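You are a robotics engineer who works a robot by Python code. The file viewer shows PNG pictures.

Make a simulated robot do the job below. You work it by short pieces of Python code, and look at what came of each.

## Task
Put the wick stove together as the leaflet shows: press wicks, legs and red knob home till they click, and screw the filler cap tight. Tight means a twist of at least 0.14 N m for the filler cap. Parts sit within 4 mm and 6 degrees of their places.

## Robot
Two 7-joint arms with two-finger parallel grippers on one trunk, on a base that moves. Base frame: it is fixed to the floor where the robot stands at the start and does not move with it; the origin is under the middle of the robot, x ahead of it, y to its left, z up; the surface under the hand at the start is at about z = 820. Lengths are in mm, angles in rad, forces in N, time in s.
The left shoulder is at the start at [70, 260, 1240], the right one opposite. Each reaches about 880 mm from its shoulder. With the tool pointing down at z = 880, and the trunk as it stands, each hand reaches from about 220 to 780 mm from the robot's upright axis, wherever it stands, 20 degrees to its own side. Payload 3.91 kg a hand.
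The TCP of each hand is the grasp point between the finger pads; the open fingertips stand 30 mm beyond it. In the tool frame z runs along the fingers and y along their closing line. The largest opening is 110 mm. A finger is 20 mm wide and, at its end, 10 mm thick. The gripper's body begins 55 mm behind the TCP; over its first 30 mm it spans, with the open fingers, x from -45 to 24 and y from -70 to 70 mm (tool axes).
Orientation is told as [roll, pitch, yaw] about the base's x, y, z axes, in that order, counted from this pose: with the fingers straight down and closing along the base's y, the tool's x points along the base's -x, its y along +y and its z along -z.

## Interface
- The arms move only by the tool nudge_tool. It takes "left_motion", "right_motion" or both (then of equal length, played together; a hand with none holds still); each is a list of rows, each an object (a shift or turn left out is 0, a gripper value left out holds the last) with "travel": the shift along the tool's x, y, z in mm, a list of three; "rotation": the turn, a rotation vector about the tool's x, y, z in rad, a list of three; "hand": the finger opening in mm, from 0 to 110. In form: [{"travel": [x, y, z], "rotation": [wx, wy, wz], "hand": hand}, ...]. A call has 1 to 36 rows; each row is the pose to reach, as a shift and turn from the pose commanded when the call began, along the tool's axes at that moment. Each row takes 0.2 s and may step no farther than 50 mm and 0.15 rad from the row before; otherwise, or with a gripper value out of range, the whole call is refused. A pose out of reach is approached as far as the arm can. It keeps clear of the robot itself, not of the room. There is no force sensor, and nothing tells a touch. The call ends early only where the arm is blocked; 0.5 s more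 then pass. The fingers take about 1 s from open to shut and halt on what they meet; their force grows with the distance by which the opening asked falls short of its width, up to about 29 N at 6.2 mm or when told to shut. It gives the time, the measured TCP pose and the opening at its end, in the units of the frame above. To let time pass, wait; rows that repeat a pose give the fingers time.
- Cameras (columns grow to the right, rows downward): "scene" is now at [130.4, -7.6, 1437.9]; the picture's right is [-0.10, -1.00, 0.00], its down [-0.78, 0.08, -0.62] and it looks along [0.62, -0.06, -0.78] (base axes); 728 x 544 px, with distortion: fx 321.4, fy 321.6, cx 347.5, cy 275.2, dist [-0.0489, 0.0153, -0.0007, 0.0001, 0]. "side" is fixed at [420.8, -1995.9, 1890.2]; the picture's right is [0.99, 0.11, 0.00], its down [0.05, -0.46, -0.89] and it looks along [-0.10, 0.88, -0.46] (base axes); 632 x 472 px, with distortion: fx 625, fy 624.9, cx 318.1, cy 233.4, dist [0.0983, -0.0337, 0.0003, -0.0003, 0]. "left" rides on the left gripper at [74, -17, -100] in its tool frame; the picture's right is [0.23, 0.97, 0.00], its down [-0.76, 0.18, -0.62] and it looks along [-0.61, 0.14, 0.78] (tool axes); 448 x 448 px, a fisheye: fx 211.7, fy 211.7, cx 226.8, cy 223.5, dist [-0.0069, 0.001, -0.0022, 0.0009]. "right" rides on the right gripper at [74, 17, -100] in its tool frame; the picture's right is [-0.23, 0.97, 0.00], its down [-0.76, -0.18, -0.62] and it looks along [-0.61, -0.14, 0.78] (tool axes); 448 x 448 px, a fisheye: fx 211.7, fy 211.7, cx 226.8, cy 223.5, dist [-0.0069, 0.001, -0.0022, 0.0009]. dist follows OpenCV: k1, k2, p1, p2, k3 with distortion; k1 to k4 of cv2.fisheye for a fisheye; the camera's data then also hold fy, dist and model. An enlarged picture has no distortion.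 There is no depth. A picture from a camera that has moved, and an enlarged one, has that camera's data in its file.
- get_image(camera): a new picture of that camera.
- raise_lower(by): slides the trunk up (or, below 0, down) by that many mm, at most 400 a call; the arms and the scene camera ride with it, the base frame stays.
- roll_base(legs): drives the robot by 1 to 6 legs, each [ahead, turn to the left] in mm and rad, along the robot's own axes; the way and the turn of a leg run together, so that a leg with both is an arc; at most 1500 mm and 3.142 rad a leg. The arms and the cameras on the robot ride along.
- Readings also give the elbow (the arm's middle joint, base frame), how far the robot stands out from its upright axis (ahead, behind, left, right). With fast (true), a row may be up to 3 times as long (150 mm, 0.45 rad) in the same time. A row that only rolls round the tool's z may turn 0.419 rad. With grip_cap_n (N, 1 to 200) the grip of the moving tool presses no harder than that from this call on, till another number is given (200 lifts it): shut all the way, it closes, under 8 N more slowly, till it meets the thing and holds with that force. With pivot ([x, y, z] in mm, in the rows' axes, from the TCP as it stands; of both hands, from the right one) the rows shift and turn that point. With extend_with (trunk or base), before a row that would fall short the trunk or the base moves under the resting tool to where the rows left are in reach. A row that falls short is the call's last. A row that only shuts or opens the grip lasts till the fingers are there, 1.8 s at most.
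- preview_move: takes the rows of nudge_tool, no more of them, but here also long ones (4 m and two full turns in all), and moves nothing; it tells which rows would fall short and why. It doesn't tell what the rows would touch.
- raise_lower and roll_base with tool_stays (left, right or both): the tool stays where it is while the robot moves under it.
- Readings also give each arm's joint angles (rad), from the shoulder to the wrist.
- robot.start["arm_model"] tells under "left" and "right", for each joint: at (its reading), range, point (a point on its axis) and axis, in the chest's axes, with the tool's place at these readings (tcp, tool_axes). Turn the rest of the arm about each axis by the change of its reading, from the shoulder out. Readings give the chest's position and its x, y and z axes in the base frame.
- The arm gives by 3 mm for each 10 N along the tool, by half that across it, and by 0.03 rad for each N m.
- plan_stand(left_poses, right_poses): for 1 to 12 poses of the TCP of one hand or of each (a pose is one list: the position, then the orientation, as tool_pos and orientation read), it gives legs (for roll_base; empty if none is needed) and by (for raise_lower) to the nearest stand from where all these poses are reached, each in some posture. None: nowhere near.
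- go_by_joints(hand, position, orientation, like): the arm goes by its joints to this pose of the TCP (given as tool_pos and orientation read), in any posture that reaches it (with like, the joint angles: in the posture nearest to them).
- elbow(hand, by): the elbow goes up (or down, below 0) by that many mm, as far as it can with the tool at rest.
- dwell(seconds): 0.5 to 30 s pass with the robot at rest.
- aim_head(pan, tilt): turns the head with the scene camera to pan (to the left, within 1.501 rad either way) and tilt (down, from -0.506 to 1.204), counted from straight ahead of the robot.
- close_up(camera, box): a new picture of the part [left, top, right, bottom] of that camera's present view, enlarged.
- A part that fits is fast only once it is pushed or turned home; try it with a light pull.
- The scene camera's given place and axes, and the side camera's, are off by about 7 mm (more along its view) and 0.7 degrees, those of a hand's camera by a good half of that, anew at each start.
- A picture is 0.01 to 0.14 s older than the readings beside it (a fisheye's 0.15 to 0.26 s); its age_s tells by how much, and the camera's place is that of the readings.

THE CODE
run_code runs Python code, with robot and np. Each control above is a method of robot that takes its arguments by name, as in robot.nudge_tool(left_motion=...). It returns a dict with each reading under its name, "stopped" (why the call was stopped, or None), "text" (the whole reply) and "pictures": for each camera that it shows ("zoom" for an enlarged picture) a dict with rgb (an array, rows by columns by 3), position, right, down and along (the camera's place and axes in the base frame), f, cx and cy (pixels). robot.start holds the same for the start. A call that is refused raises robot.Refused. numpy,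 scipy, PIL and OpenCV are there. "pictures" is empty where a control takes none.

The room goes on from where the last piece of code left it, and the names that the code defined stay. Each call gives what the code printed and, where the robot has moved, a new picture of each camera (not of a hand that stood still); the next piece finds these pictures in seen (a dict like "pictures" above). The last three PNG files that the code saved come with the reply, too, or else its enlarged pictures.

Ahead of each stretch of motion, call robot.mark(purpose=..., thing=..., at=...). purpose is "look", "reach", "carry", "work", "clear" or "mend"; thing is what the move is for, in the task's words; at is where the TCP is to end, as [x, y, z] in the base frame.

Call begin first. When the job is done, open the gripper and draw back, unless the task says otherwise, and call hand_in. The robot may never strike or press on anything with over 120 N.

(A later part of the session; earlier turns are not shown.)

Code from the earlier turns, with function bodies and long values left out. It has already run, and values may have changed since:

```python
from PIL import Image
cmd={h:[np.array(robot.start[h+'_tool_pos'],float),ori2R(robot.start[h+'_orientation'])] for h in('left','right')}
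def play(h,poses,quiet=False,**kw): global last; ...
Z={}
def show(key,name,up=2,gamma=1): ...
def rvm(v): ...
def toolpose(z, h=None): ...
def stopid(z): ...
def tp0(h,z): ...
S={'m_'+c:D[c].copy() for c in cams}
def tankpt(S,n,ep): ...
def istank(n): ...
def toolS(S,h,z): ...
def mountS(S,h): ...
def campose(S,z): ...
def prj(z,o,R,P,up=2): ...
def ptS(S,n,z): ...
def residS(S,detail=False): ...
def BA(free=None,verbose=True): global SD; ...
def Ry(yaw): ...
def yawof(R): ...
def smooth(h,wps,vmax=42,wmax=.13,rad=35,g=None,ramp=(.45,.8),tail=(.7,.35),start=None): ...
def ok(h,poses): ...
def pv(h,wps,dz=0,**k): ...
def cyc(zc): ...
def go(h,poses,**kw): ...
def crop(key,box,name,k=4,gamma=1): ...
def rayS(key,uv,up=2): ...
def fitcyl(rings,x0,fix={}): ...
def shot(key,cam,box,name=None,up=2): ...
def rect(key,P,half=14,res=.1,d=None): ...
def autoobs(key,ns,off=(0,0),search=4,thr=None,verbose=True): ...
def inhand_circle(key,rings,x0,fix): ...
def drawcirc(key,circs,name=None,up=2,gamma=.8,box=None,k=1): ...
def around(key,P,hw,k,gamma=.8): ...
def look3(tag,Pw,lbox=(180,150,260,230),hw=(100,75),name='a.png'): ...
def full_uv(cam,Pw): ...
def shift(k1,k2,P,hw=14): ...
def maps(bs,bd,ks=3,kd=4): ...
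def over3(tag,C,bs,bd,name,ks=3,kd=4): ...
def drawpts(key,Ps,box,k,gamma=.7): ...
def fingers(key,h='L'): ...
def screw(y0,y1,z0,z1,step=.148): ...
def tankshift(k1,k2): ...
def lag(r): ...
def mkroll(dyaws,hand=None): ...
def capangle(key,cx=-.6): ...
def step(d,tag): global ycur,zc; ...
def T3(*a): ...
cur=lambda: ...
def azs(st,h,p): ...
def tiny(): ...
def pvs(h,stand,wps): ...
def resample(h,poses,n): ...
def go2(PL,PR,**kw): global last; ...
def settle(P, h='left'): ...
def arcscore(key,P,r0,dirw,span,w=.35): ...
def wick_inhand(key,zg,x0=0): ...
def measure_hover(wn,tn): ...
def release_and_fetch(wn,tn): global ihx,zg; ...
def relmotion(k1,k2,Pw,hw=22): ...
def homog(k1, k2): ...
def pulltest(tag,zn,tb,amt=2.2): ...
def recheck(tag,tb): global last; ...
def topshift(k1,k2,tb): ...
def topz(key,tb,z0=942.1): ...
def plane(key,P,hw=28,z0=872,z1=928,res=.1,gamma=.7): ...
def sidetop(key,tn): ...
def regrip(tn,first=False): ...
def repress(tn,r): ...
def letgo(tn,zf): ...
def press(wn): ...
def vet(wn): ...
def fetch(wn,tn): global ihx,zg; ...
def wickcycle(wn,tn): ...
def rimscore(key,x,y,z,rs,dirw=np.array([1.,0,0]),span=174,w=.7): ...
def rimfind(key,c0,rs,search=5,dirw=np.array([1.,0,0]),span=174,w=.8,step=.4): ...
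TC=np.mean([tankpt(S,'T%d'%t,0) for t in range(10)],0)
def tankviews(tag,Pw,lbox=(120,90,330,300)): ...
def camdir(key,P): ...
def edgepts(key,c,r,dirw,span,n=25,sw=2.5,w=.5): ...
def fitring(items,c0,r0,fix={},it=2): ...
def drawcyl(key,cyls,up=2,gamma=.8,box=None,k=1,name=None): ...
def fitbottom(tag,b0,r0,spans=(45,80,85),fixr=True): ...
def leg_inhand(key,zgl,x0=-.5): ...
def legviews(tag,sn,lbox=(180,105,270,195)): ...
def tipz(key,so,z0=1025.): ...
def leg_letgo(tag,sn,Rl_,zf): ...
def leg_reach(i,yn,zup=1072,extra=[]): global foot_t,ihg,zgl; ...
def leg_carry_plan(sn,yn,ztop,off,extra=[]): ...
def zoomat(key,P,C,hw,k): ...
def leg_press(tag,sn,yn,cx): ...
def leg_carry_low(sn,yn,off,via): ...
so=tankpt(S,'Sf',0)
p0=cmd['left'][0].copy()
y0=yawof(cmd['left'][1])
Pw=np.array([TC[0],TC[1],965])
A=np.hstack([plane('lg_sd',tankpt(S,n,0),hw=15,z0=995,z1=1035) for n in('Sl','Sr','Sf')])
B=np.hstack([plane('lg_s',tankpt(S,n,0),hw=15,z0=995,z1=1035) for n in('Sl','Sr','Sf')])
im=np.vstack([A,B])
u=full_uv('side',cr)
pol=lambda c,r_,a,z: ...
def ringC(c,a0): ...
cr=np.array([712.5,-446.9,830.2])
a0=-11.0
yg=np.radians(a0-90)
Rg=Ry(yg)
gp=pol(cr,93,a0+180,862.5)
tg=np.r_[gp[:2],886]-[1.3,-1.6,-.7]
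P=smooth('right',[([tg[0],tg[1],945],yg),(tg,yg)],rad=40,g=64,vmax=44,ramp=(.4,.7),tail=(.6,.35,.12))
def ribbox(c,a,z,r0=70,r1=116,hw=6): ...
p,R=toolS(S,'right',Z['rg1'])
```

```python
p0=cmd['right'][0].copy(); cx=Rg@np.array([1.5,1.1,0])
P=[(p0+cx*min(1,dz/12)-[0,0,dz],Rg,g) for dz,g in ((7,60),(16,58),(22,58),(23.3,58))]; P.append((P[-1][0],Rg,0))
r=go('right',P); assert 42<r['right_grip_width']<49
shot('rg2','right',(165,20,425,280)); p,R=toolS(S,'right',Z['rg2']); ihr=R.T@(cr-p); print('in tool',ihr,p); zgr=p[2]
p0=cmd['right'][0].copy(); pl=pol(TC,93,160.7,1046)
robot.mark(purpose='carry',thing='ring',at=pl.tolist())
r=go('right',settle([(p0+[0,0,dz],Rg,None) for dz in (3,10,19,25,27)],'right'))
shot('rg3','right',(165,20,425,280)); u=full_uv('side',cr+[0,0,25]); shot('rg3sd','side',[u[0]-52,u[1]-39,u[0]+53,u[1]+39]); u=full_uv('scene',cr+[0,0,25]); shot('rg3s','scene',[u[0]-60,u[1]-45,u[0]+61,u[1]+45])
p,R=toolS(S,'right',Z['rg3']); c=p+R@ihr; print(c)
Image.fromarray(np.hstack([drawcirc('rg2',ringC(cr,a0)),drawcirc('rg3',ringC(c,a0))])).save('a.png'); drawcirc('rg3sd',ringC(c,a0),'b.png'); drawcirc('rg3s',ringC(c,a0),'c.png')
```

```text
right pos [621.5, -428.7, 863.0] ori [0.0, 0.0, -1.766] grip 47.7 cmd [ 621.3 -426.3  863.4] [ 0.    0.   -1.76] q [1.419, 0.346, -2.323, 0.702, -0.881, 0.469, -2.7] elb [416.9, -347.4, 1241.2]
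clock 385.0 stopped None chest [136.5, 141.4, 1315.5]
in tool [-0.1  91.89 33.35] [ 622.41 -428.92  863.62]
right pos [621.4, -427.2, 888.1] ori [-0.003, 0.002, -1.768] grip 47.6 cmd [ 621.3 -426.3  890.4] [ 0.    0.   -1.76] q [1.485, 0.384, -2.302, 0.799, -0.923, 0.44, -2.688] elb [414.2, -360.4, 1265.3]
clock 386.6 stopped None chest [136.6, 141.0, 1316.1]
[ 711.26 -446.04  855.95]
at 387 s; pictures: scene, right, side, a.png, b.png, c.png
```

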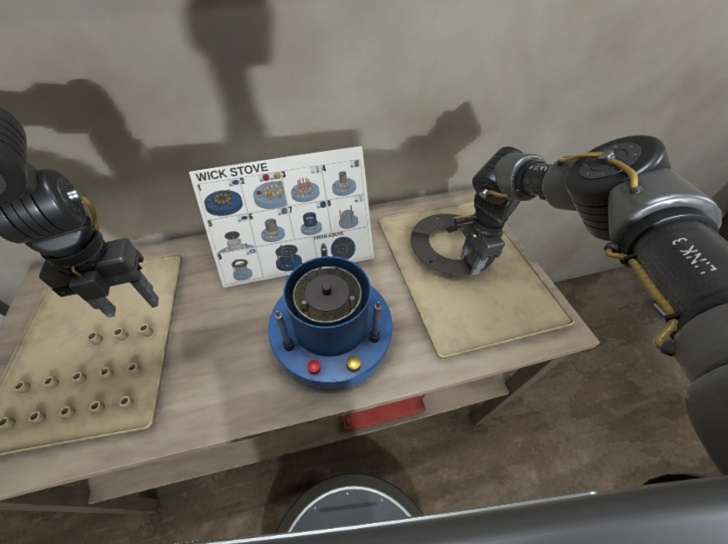

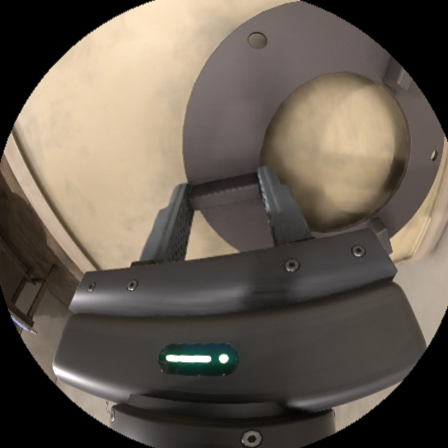

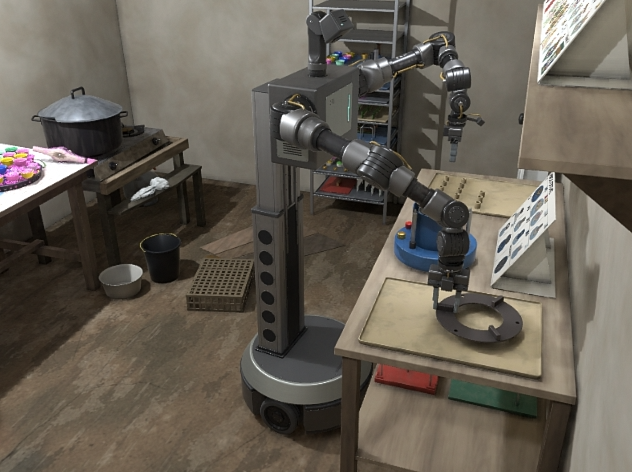

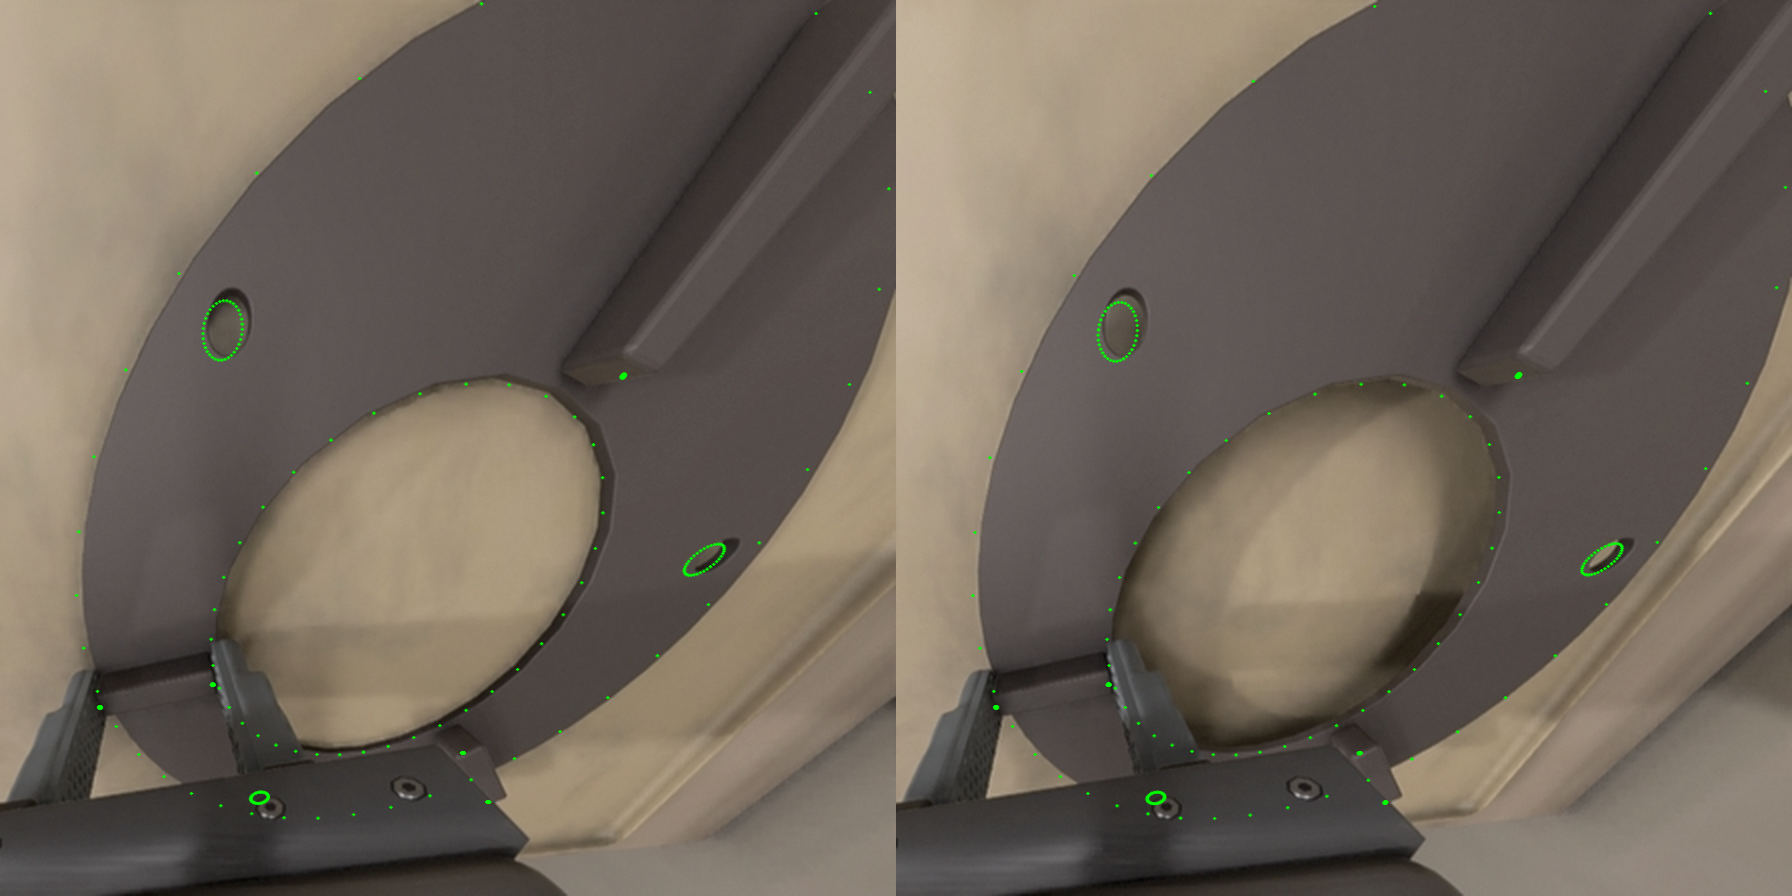

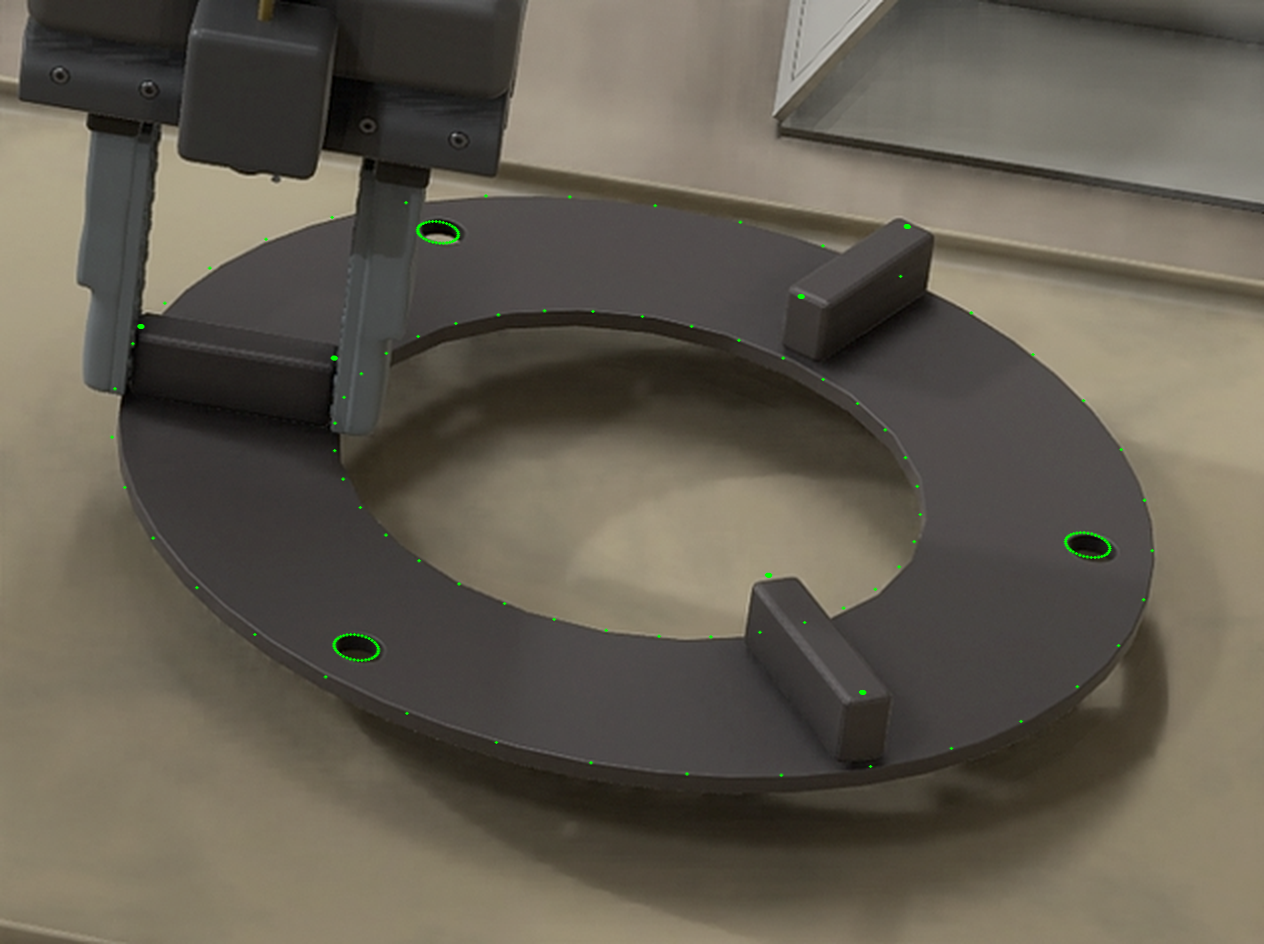

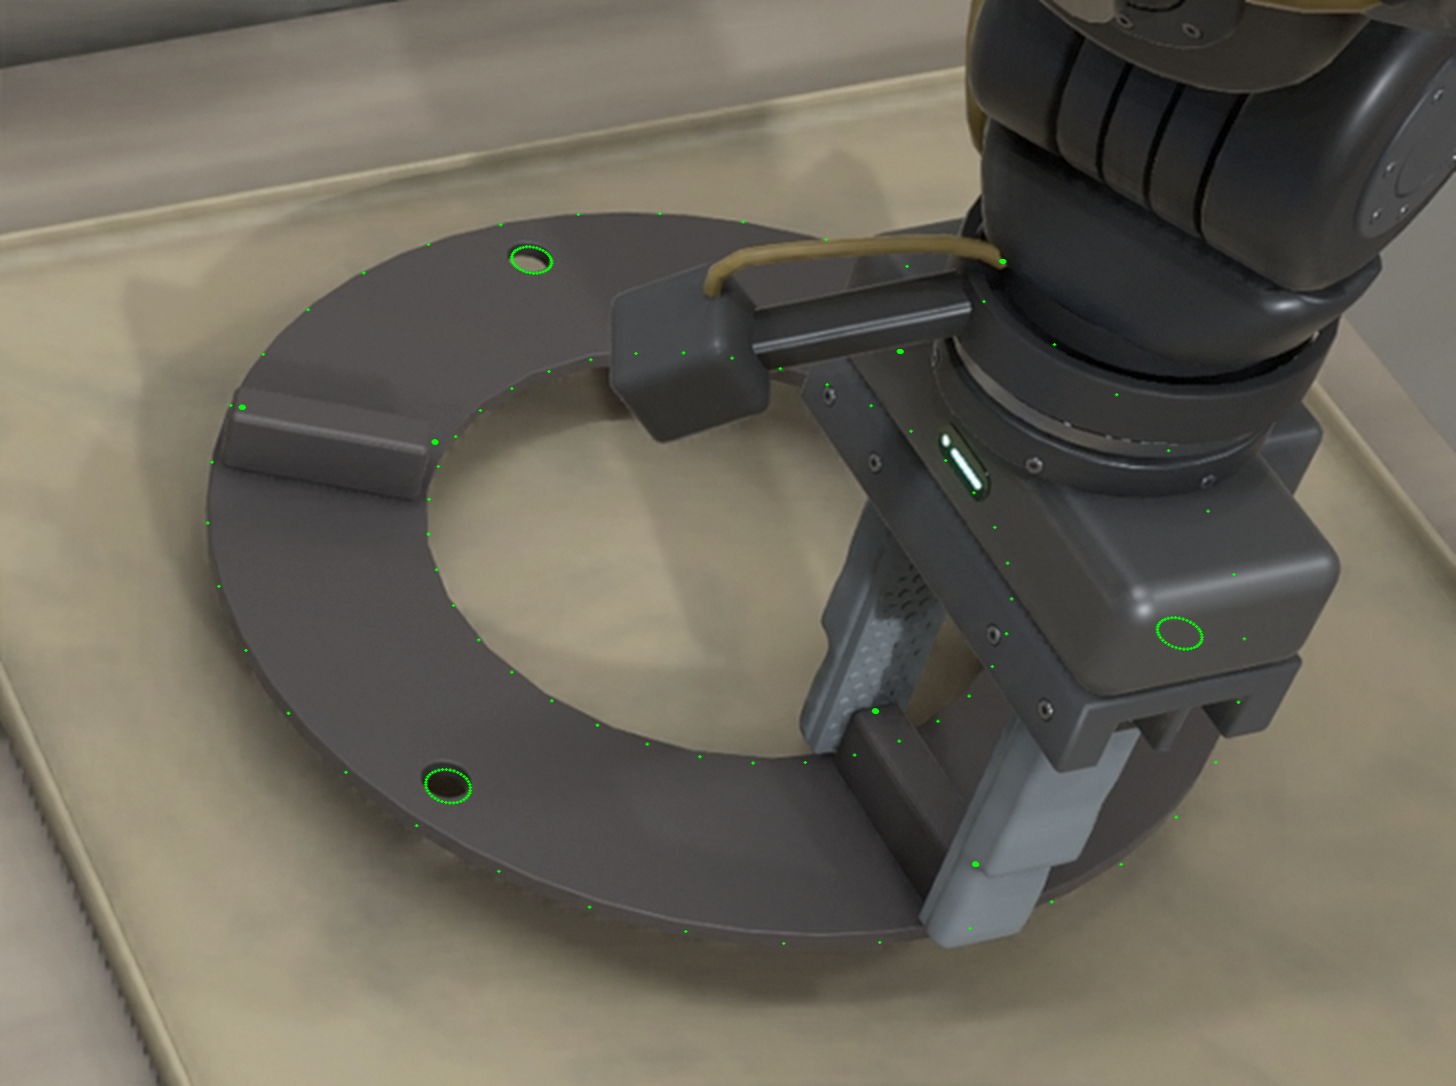

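```python
SO=np.array([tankpt(S,n,0) for n in('Sf','Sl','Sr')]); aT=np.degrees(np.arctan2(*(SO[0]-TC)[1::-1])); print(aT)
ihr=np.array([.5,93.2,33.]); yp=np.radians(aT-90)+.003; Rp=Ry(yp); p0=cmd['right'][0].copy()
tg=np.array([TC[0],TC[1],1032])-Rp@ihr-np.array([1.6,-1.5,-.8])
P=smooth('right',[([p0[0]-4,p0[1],960],yg),([580,-262,1090],(yg+yp)/2),([tg[0],tg[1],1090],yp),(tg,yp)],rad=[35,60,20],vmax=36,ramp=(.3,.6,.85),tail=(.7,.5,.3,.1)); print(np.round([p for p,_,_ in P]).astype(int).tolist())
r=go('right',settle(P,'right'))
def ringviews(tag):
    Pw=np.array([TC[0],TC[1],1005]); u=full_uv('scene',Pw); shot(tag+'s','scene',[u[0]-80,u[1]-60,u[0]+81,u[1]+60]); u=full_uv('side',Pw); shot(tag+'sd','side',[u[0]-52,u[1]-39,u[0]+53,u[1]+39])
    for nm,s_ in(('f',SO[0]),('l',SO[1])):
        u=full_uv('right',np.r_[s_[:2],1024]); u=np.clip(u,38,410); shot(tag+nm,'right',[u[0]-37,u[1]-37,u[0]+37,u[1]+37])
ringviews('rg4'); p,R=toolS(S,'right',Z['rg4f']); c=p+R@ihr; print(c)
C=ringC(np.r_[TC[:2],c[2]],aT)[:5]+[(s_[0],s_[1],1022,1.3) for s_ in SO]
drawcirc('rg4s',C,'a.png'); drawcirc('rg4sd',C,'b.png'); Image.fromarray(np.hstack([drawcirc('rg4l',C,gamma=.6),drawcirc('rg4f',C,gamma=.6)])).save('c.png')
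```

```text
-19.304117895651434
[[621, -426, 901], [619, -426, 921], [617, -422, 950], [612, -403, 978], [606, -376, 999], [600, -350, 1021], [594, -323, 1042], [588, -296, 1062], [581, -266, 1078], [574, -234, 1087], [567, -200, 1090], [560, -166, 1090], [553, -132, 1090], [545, -98, 1090], [538, -65, 1090], [531, -31, 1090], [526, -7, 1089], [523, 5, 1080], [523, 5, 1069], [523, 5, 1066]]
right pos [526.3, 4.1, 1065.7] ori [-0.002, -0.001, -1.909] grip 47.6 cmd [ 523.4    5.4 1065.8] [ 0.    0.   -1.91] q [1.843, -0.019, -1.859, 1.918, -1.206, 0.161, -1.216] elb [472.8, -214.2, 1411.7]
clock 391.1 stopped None chest [137.2, 141.6, 1315.2]
[ 613.56  -26.84 1032.94]
at 391 s; pictures: scene, right, side, a.png, b.png, c.png
```

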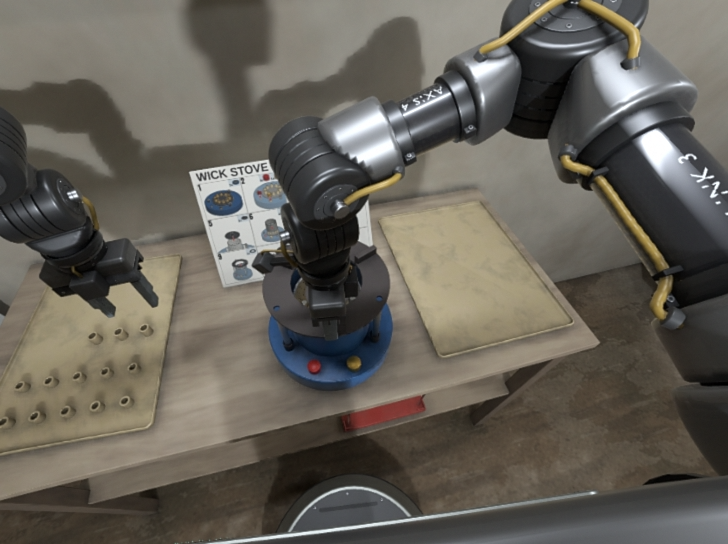

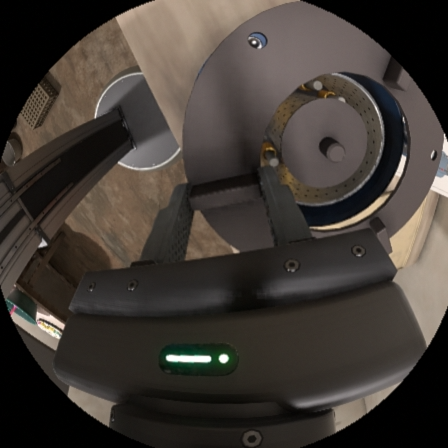

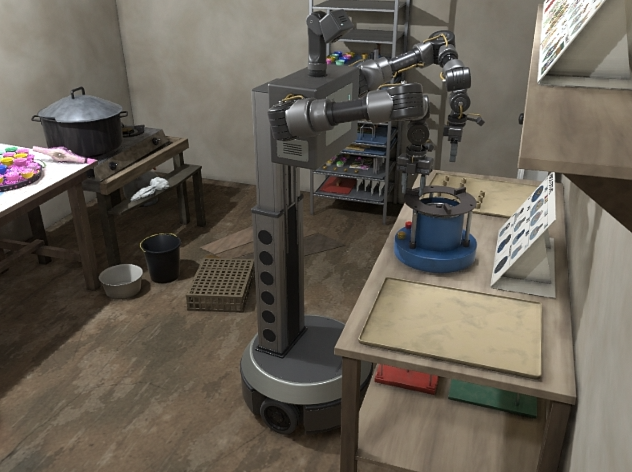

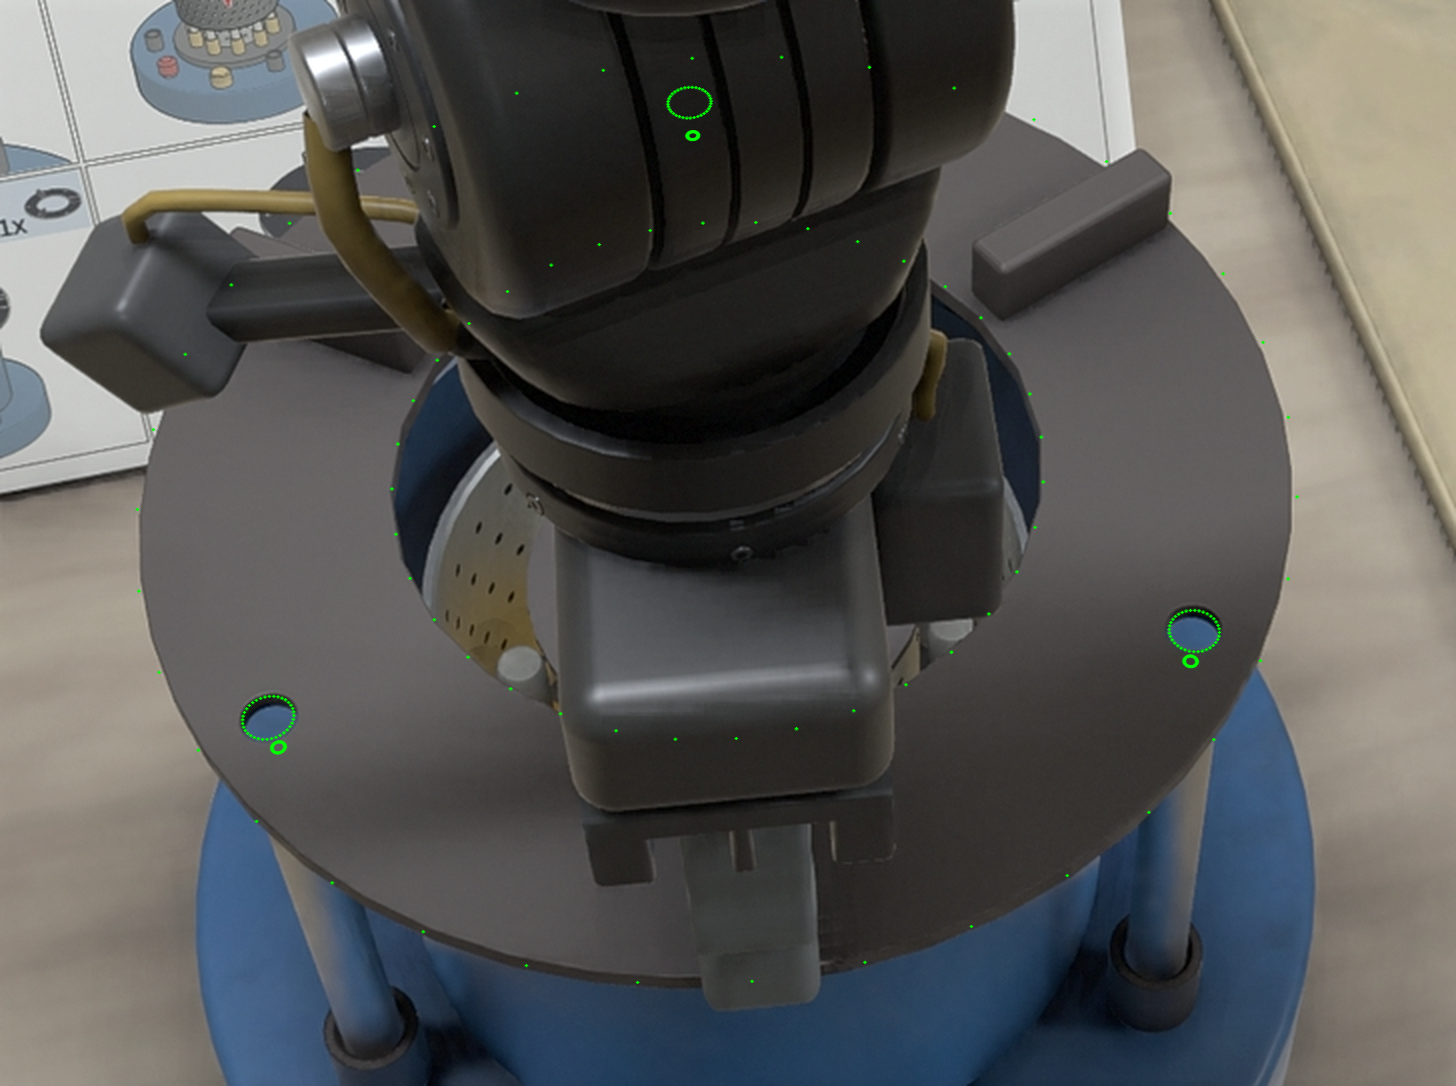

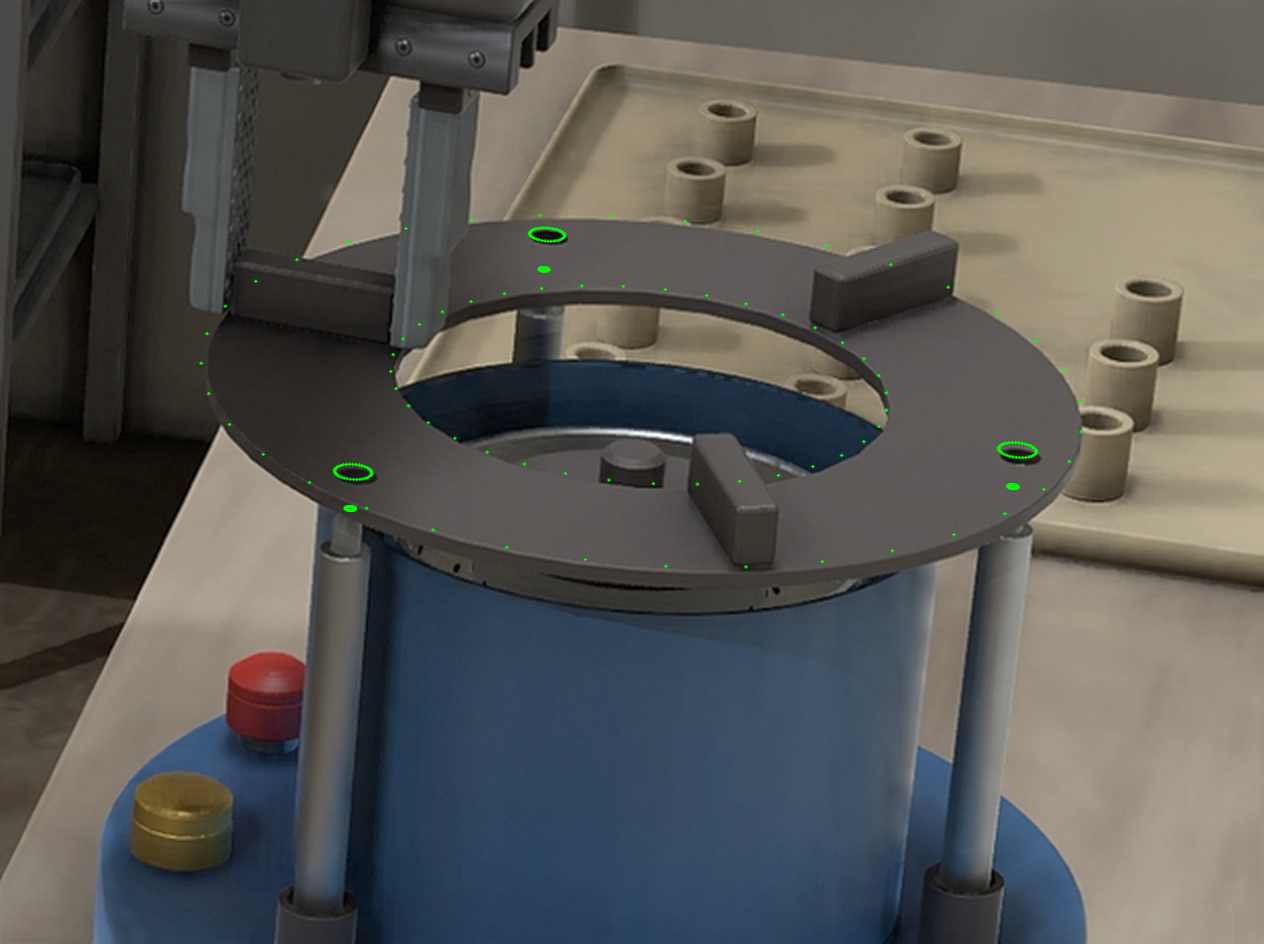

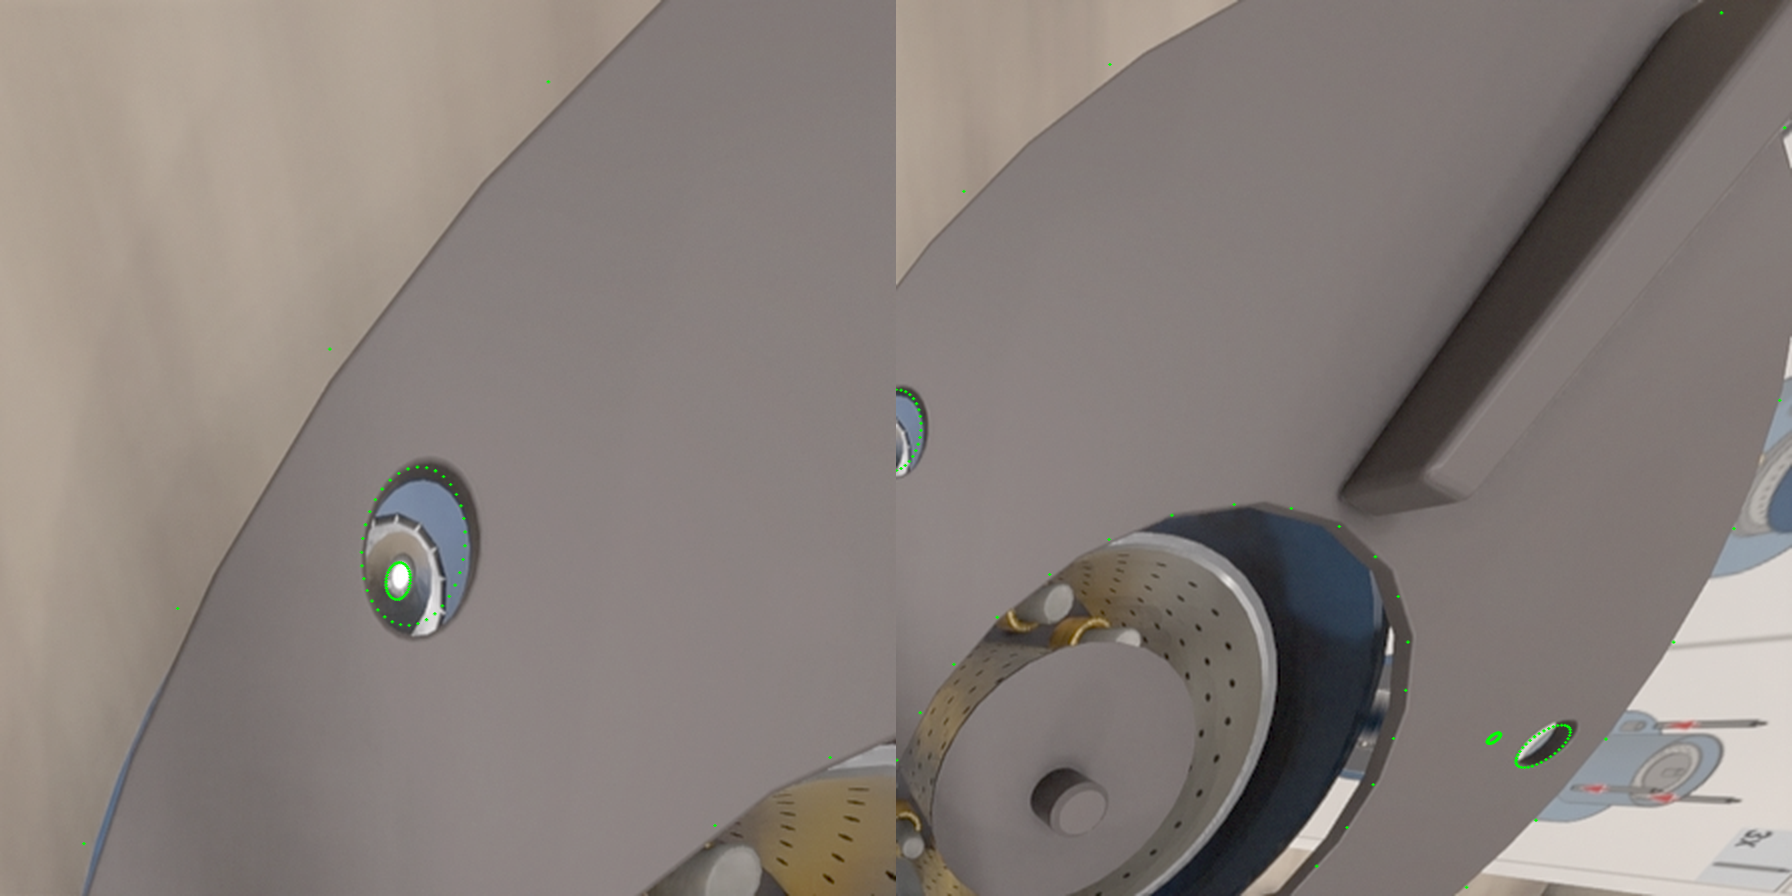

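```python
p0=cmd['right'][0].copy(); cx=np.array([-.4,.3,0])
r=go('right',[(p0+cx-[0,0,dz],Rp,None) for dz in (3,6.5,10,13.5,16.5,18.6,19.)])
ringviews('rg5'); p,R=toolS(S,'right',Z['rg5f']); c=p+R@ihr; print(c)
C=ringC(np.r_[TC[:2],1014.5],aT)[:5]+[(s_[0],s_[1],1022,1.3) for s_ in SO]
drawcirc('rg5s',C,'a.png'); drawcirc('rg5sd',C,'b.png'); Image.fromarray(np.hstack([drawcirc('rg5l',C,gamma=.6),drawcirc('rg5f',C,gamma=.6)])).save('c.png')
```

```text
right pos [525.3, 4.9, 1047.8] ori [0.003, -0.002, -1.908] grip 47.6 cmd [ 523.     5.7 1046.8] [ 0.    0.   -1.91] q [1.808, -0.028, -1.883, 1.909, -1.196, 0.117, -1.22] elb [475.4, -208.2, 1394.7]
clock 392.6 stopped None chest [136.8, 141.8, 1315.3]
[ 613.99  -25.75 1015.41]
at 393 s; pictures: scene, right, side, a.png, b.png, c.png
```

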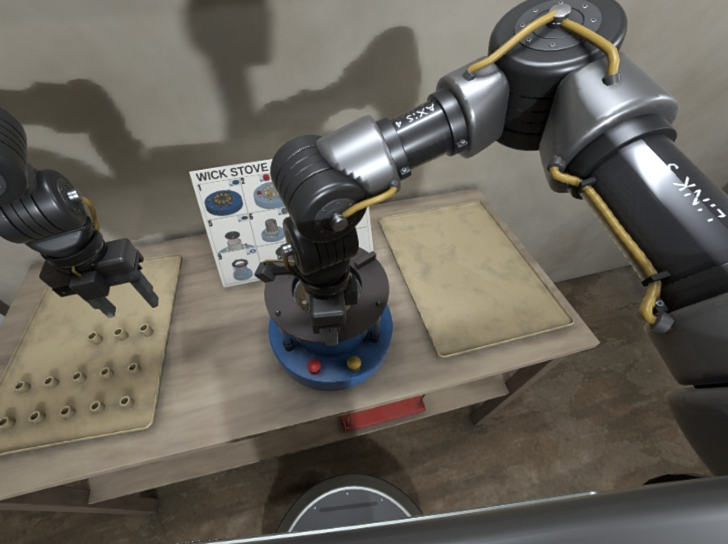

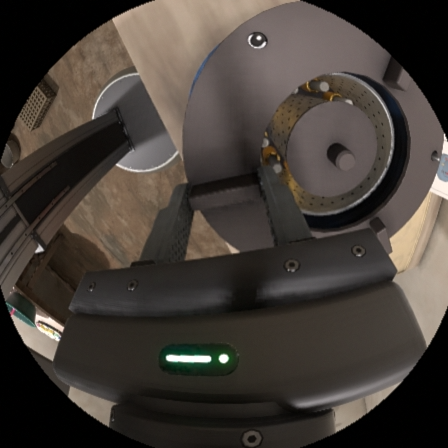

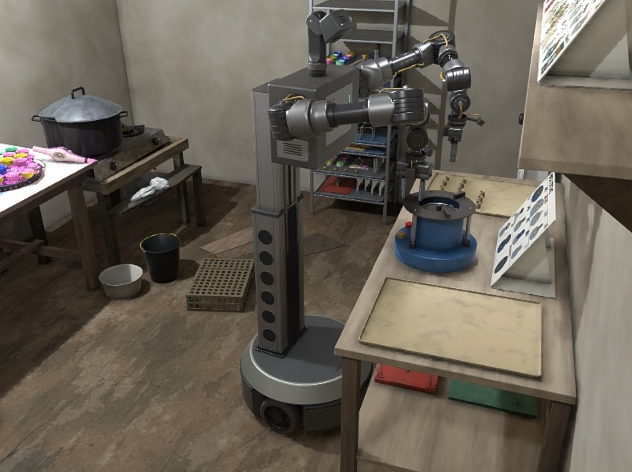

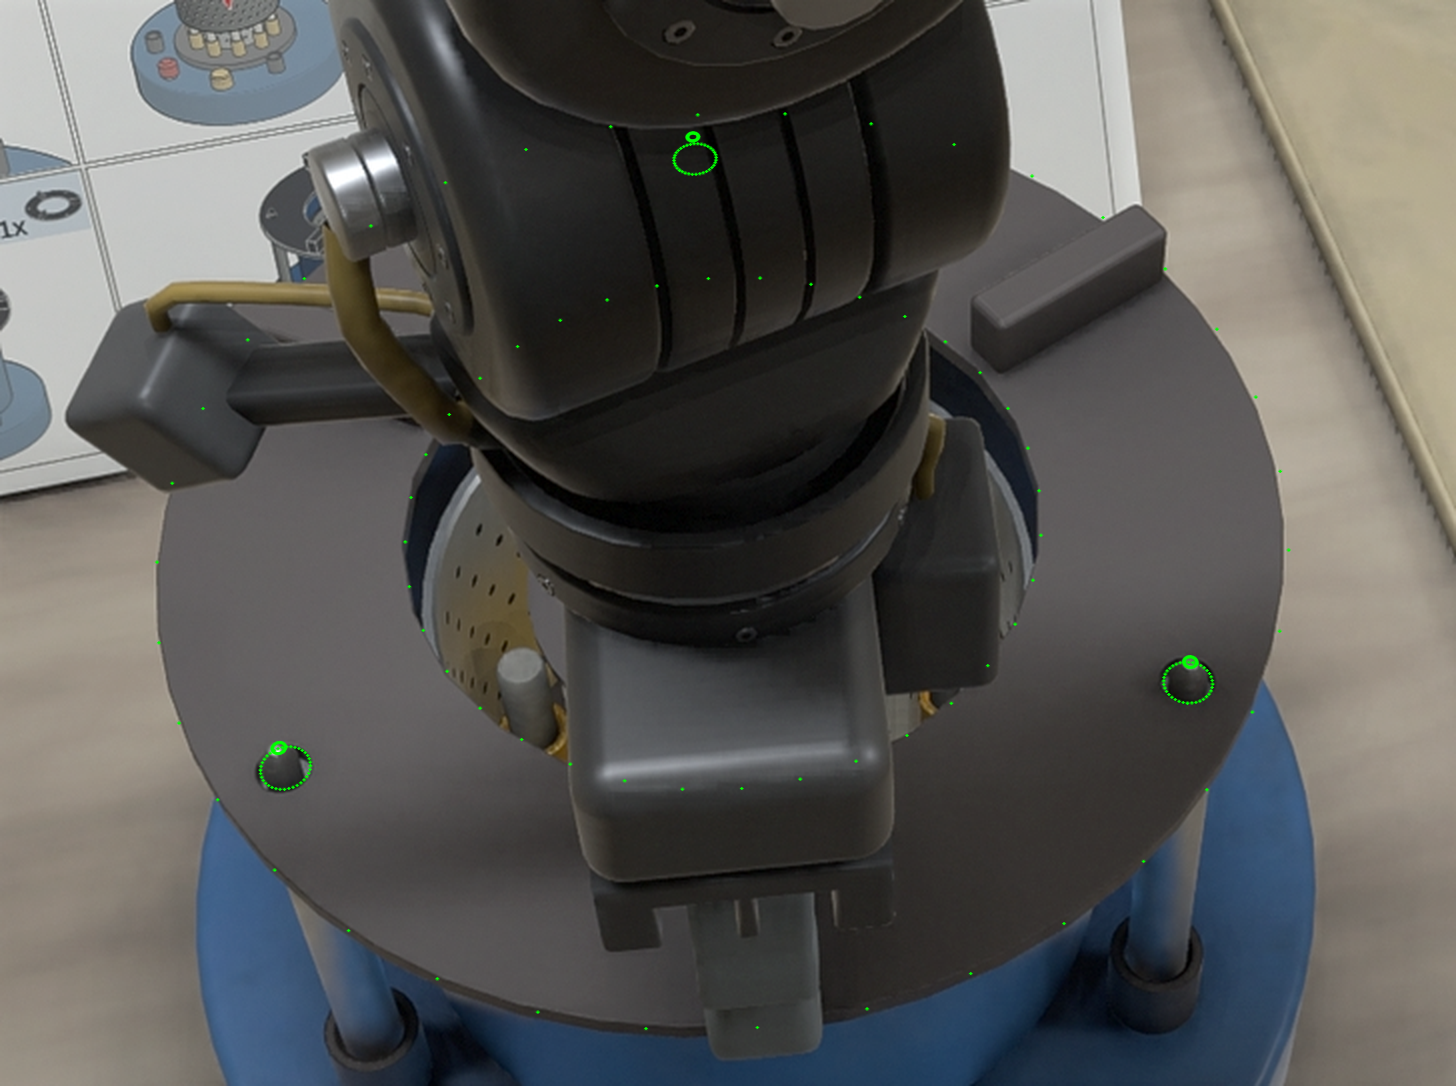

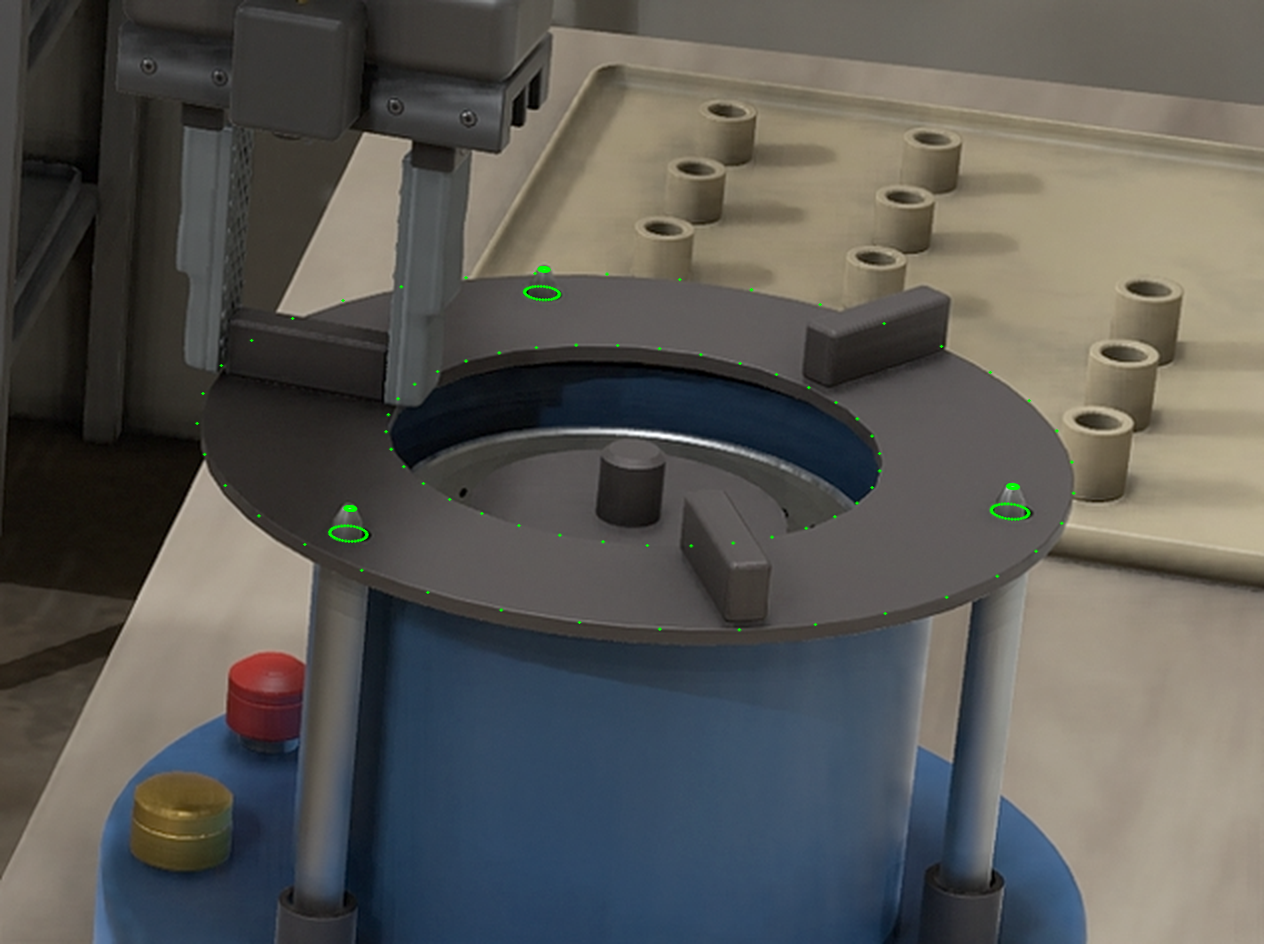

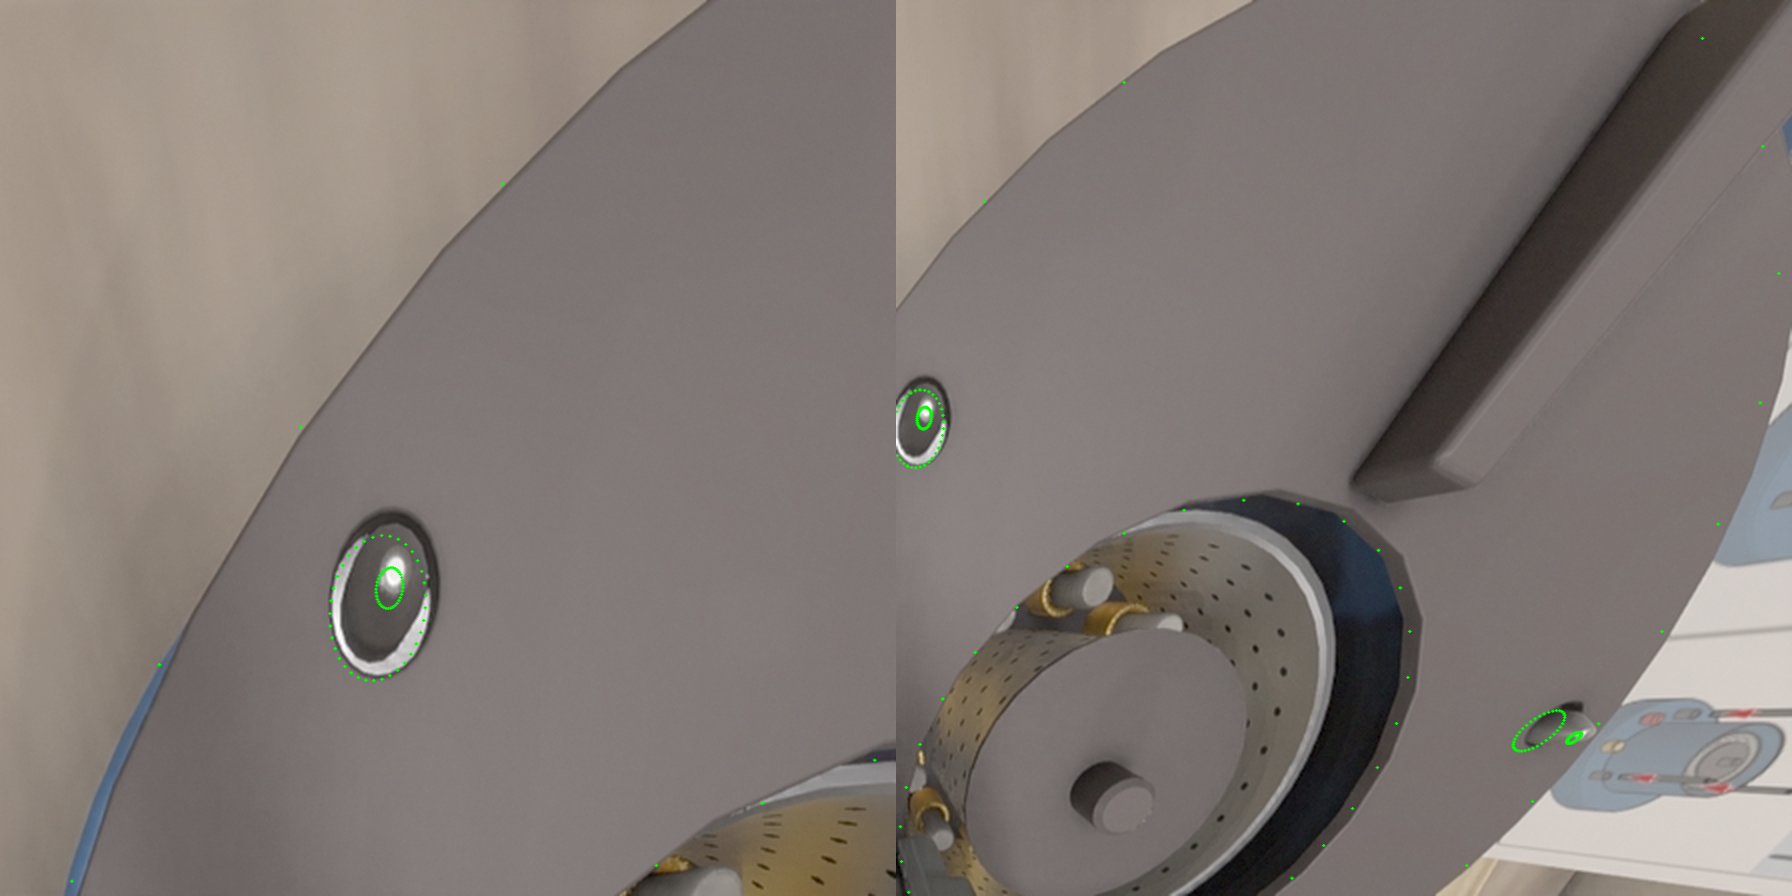

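```python
p0=cmd['right'][0].copy()
robot.mark(purpose='clear',thing='ring',at=[430,-320,1105])
play('right',[(p0+[0,0,.6],Rp,66)],quiet=True)
P=smooth('right',[([p0[0],p0[1],1108],yp),([430,-320,1105],yp)],rad=[22],vmax=46,ramp=(.3,.6),tail=(.7,.35)); P=[(p,R,66 if i<4 else 80) for i,(p,R,g) in enumerate(P)]; print(np.round([p for p,_,_ in P]).astype(int).tolist())
r=go('right',settle(P,'right'))
Pw=np.array([TC[0],TC[1],960]); u=full_uv('scene',Pw); shot('fin_s','scene',[u[0]-100,u[1]-75,u[0]+101,u[1]+75]); u=full_uv('side',Pw); shot('fin_sd','side',[u[0]-58,u[1]-43,u[0]+58,u[1]+44])
c0=np.r_[TC[:2],1014.5]; print('ring',fitring([('fin_s',-camdir('fin_s',c0),45,2.),('fin_s',np.array([.3,.95,0]),25,2.),('fin_s',np.array([-.5,-.85,0]),25,2.),('fin_sd',-camdir('fin_sd',c0),30,2)],c0,120))
c0=np.r_[TC[:2],992.]; print('lid',fitring([('fin_s',-camdir('fin_s',c0),110,2.),('fin_sd',-camdir('fin_sd',c0),60,2)],c0,44.1))
print('leg tips',[tipz('fin_sd',s_) for s_ in SO])
show('fin_s','a.png',2,.8); show('fin_sd','b.png',2,.8)
u=full_uv('scene',np.array([850,-100,900.])); shot('fin_lf','scene',[265,225,375,290]); show('fin_lf','c.png',2,.9)
```

```text
[[523, 6, 1061], [523, 6, 1087], [515, -24, 1108], [503, -66, 1107], [491, -108, 1107], [479, -150, 1107], [467, -192, 1106], [455, -234, 1106], [443, -276, 1105], [434, -305, 1105], [430, -320, 1105]]
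right pos [430.8, -321.0, 1105.2] ori [-0.002, -0.002, -1.909] grip 79.8 cmd [ 430. -320. 1105.] [ 0.    0.   -1.91] q [2.075, 0.871, -2.105, 2.185, -1.278, 0.185, -1.888] elb [251.1, -466.0, 1431.9]
clock 396.2 stopped None chest [136.4, 141.3, 1317.6]
ring (array([ 613.98,  -25.78, 1014.07]), 119.92415045175267, 0.1, 100)
lid (array([614.01, -25.64, 992.37]), 44.12330024109548, 0.07, 50)
leg tips [(np.float64(1022.55), np.float64(-0.5)), (np.float64(1021.35), np.float64(0.25)), (np.float64(1023.1), np.float64(-0.5))]
at 396 s; pictures: scene, right, side, a.png, b.png, c.png
```

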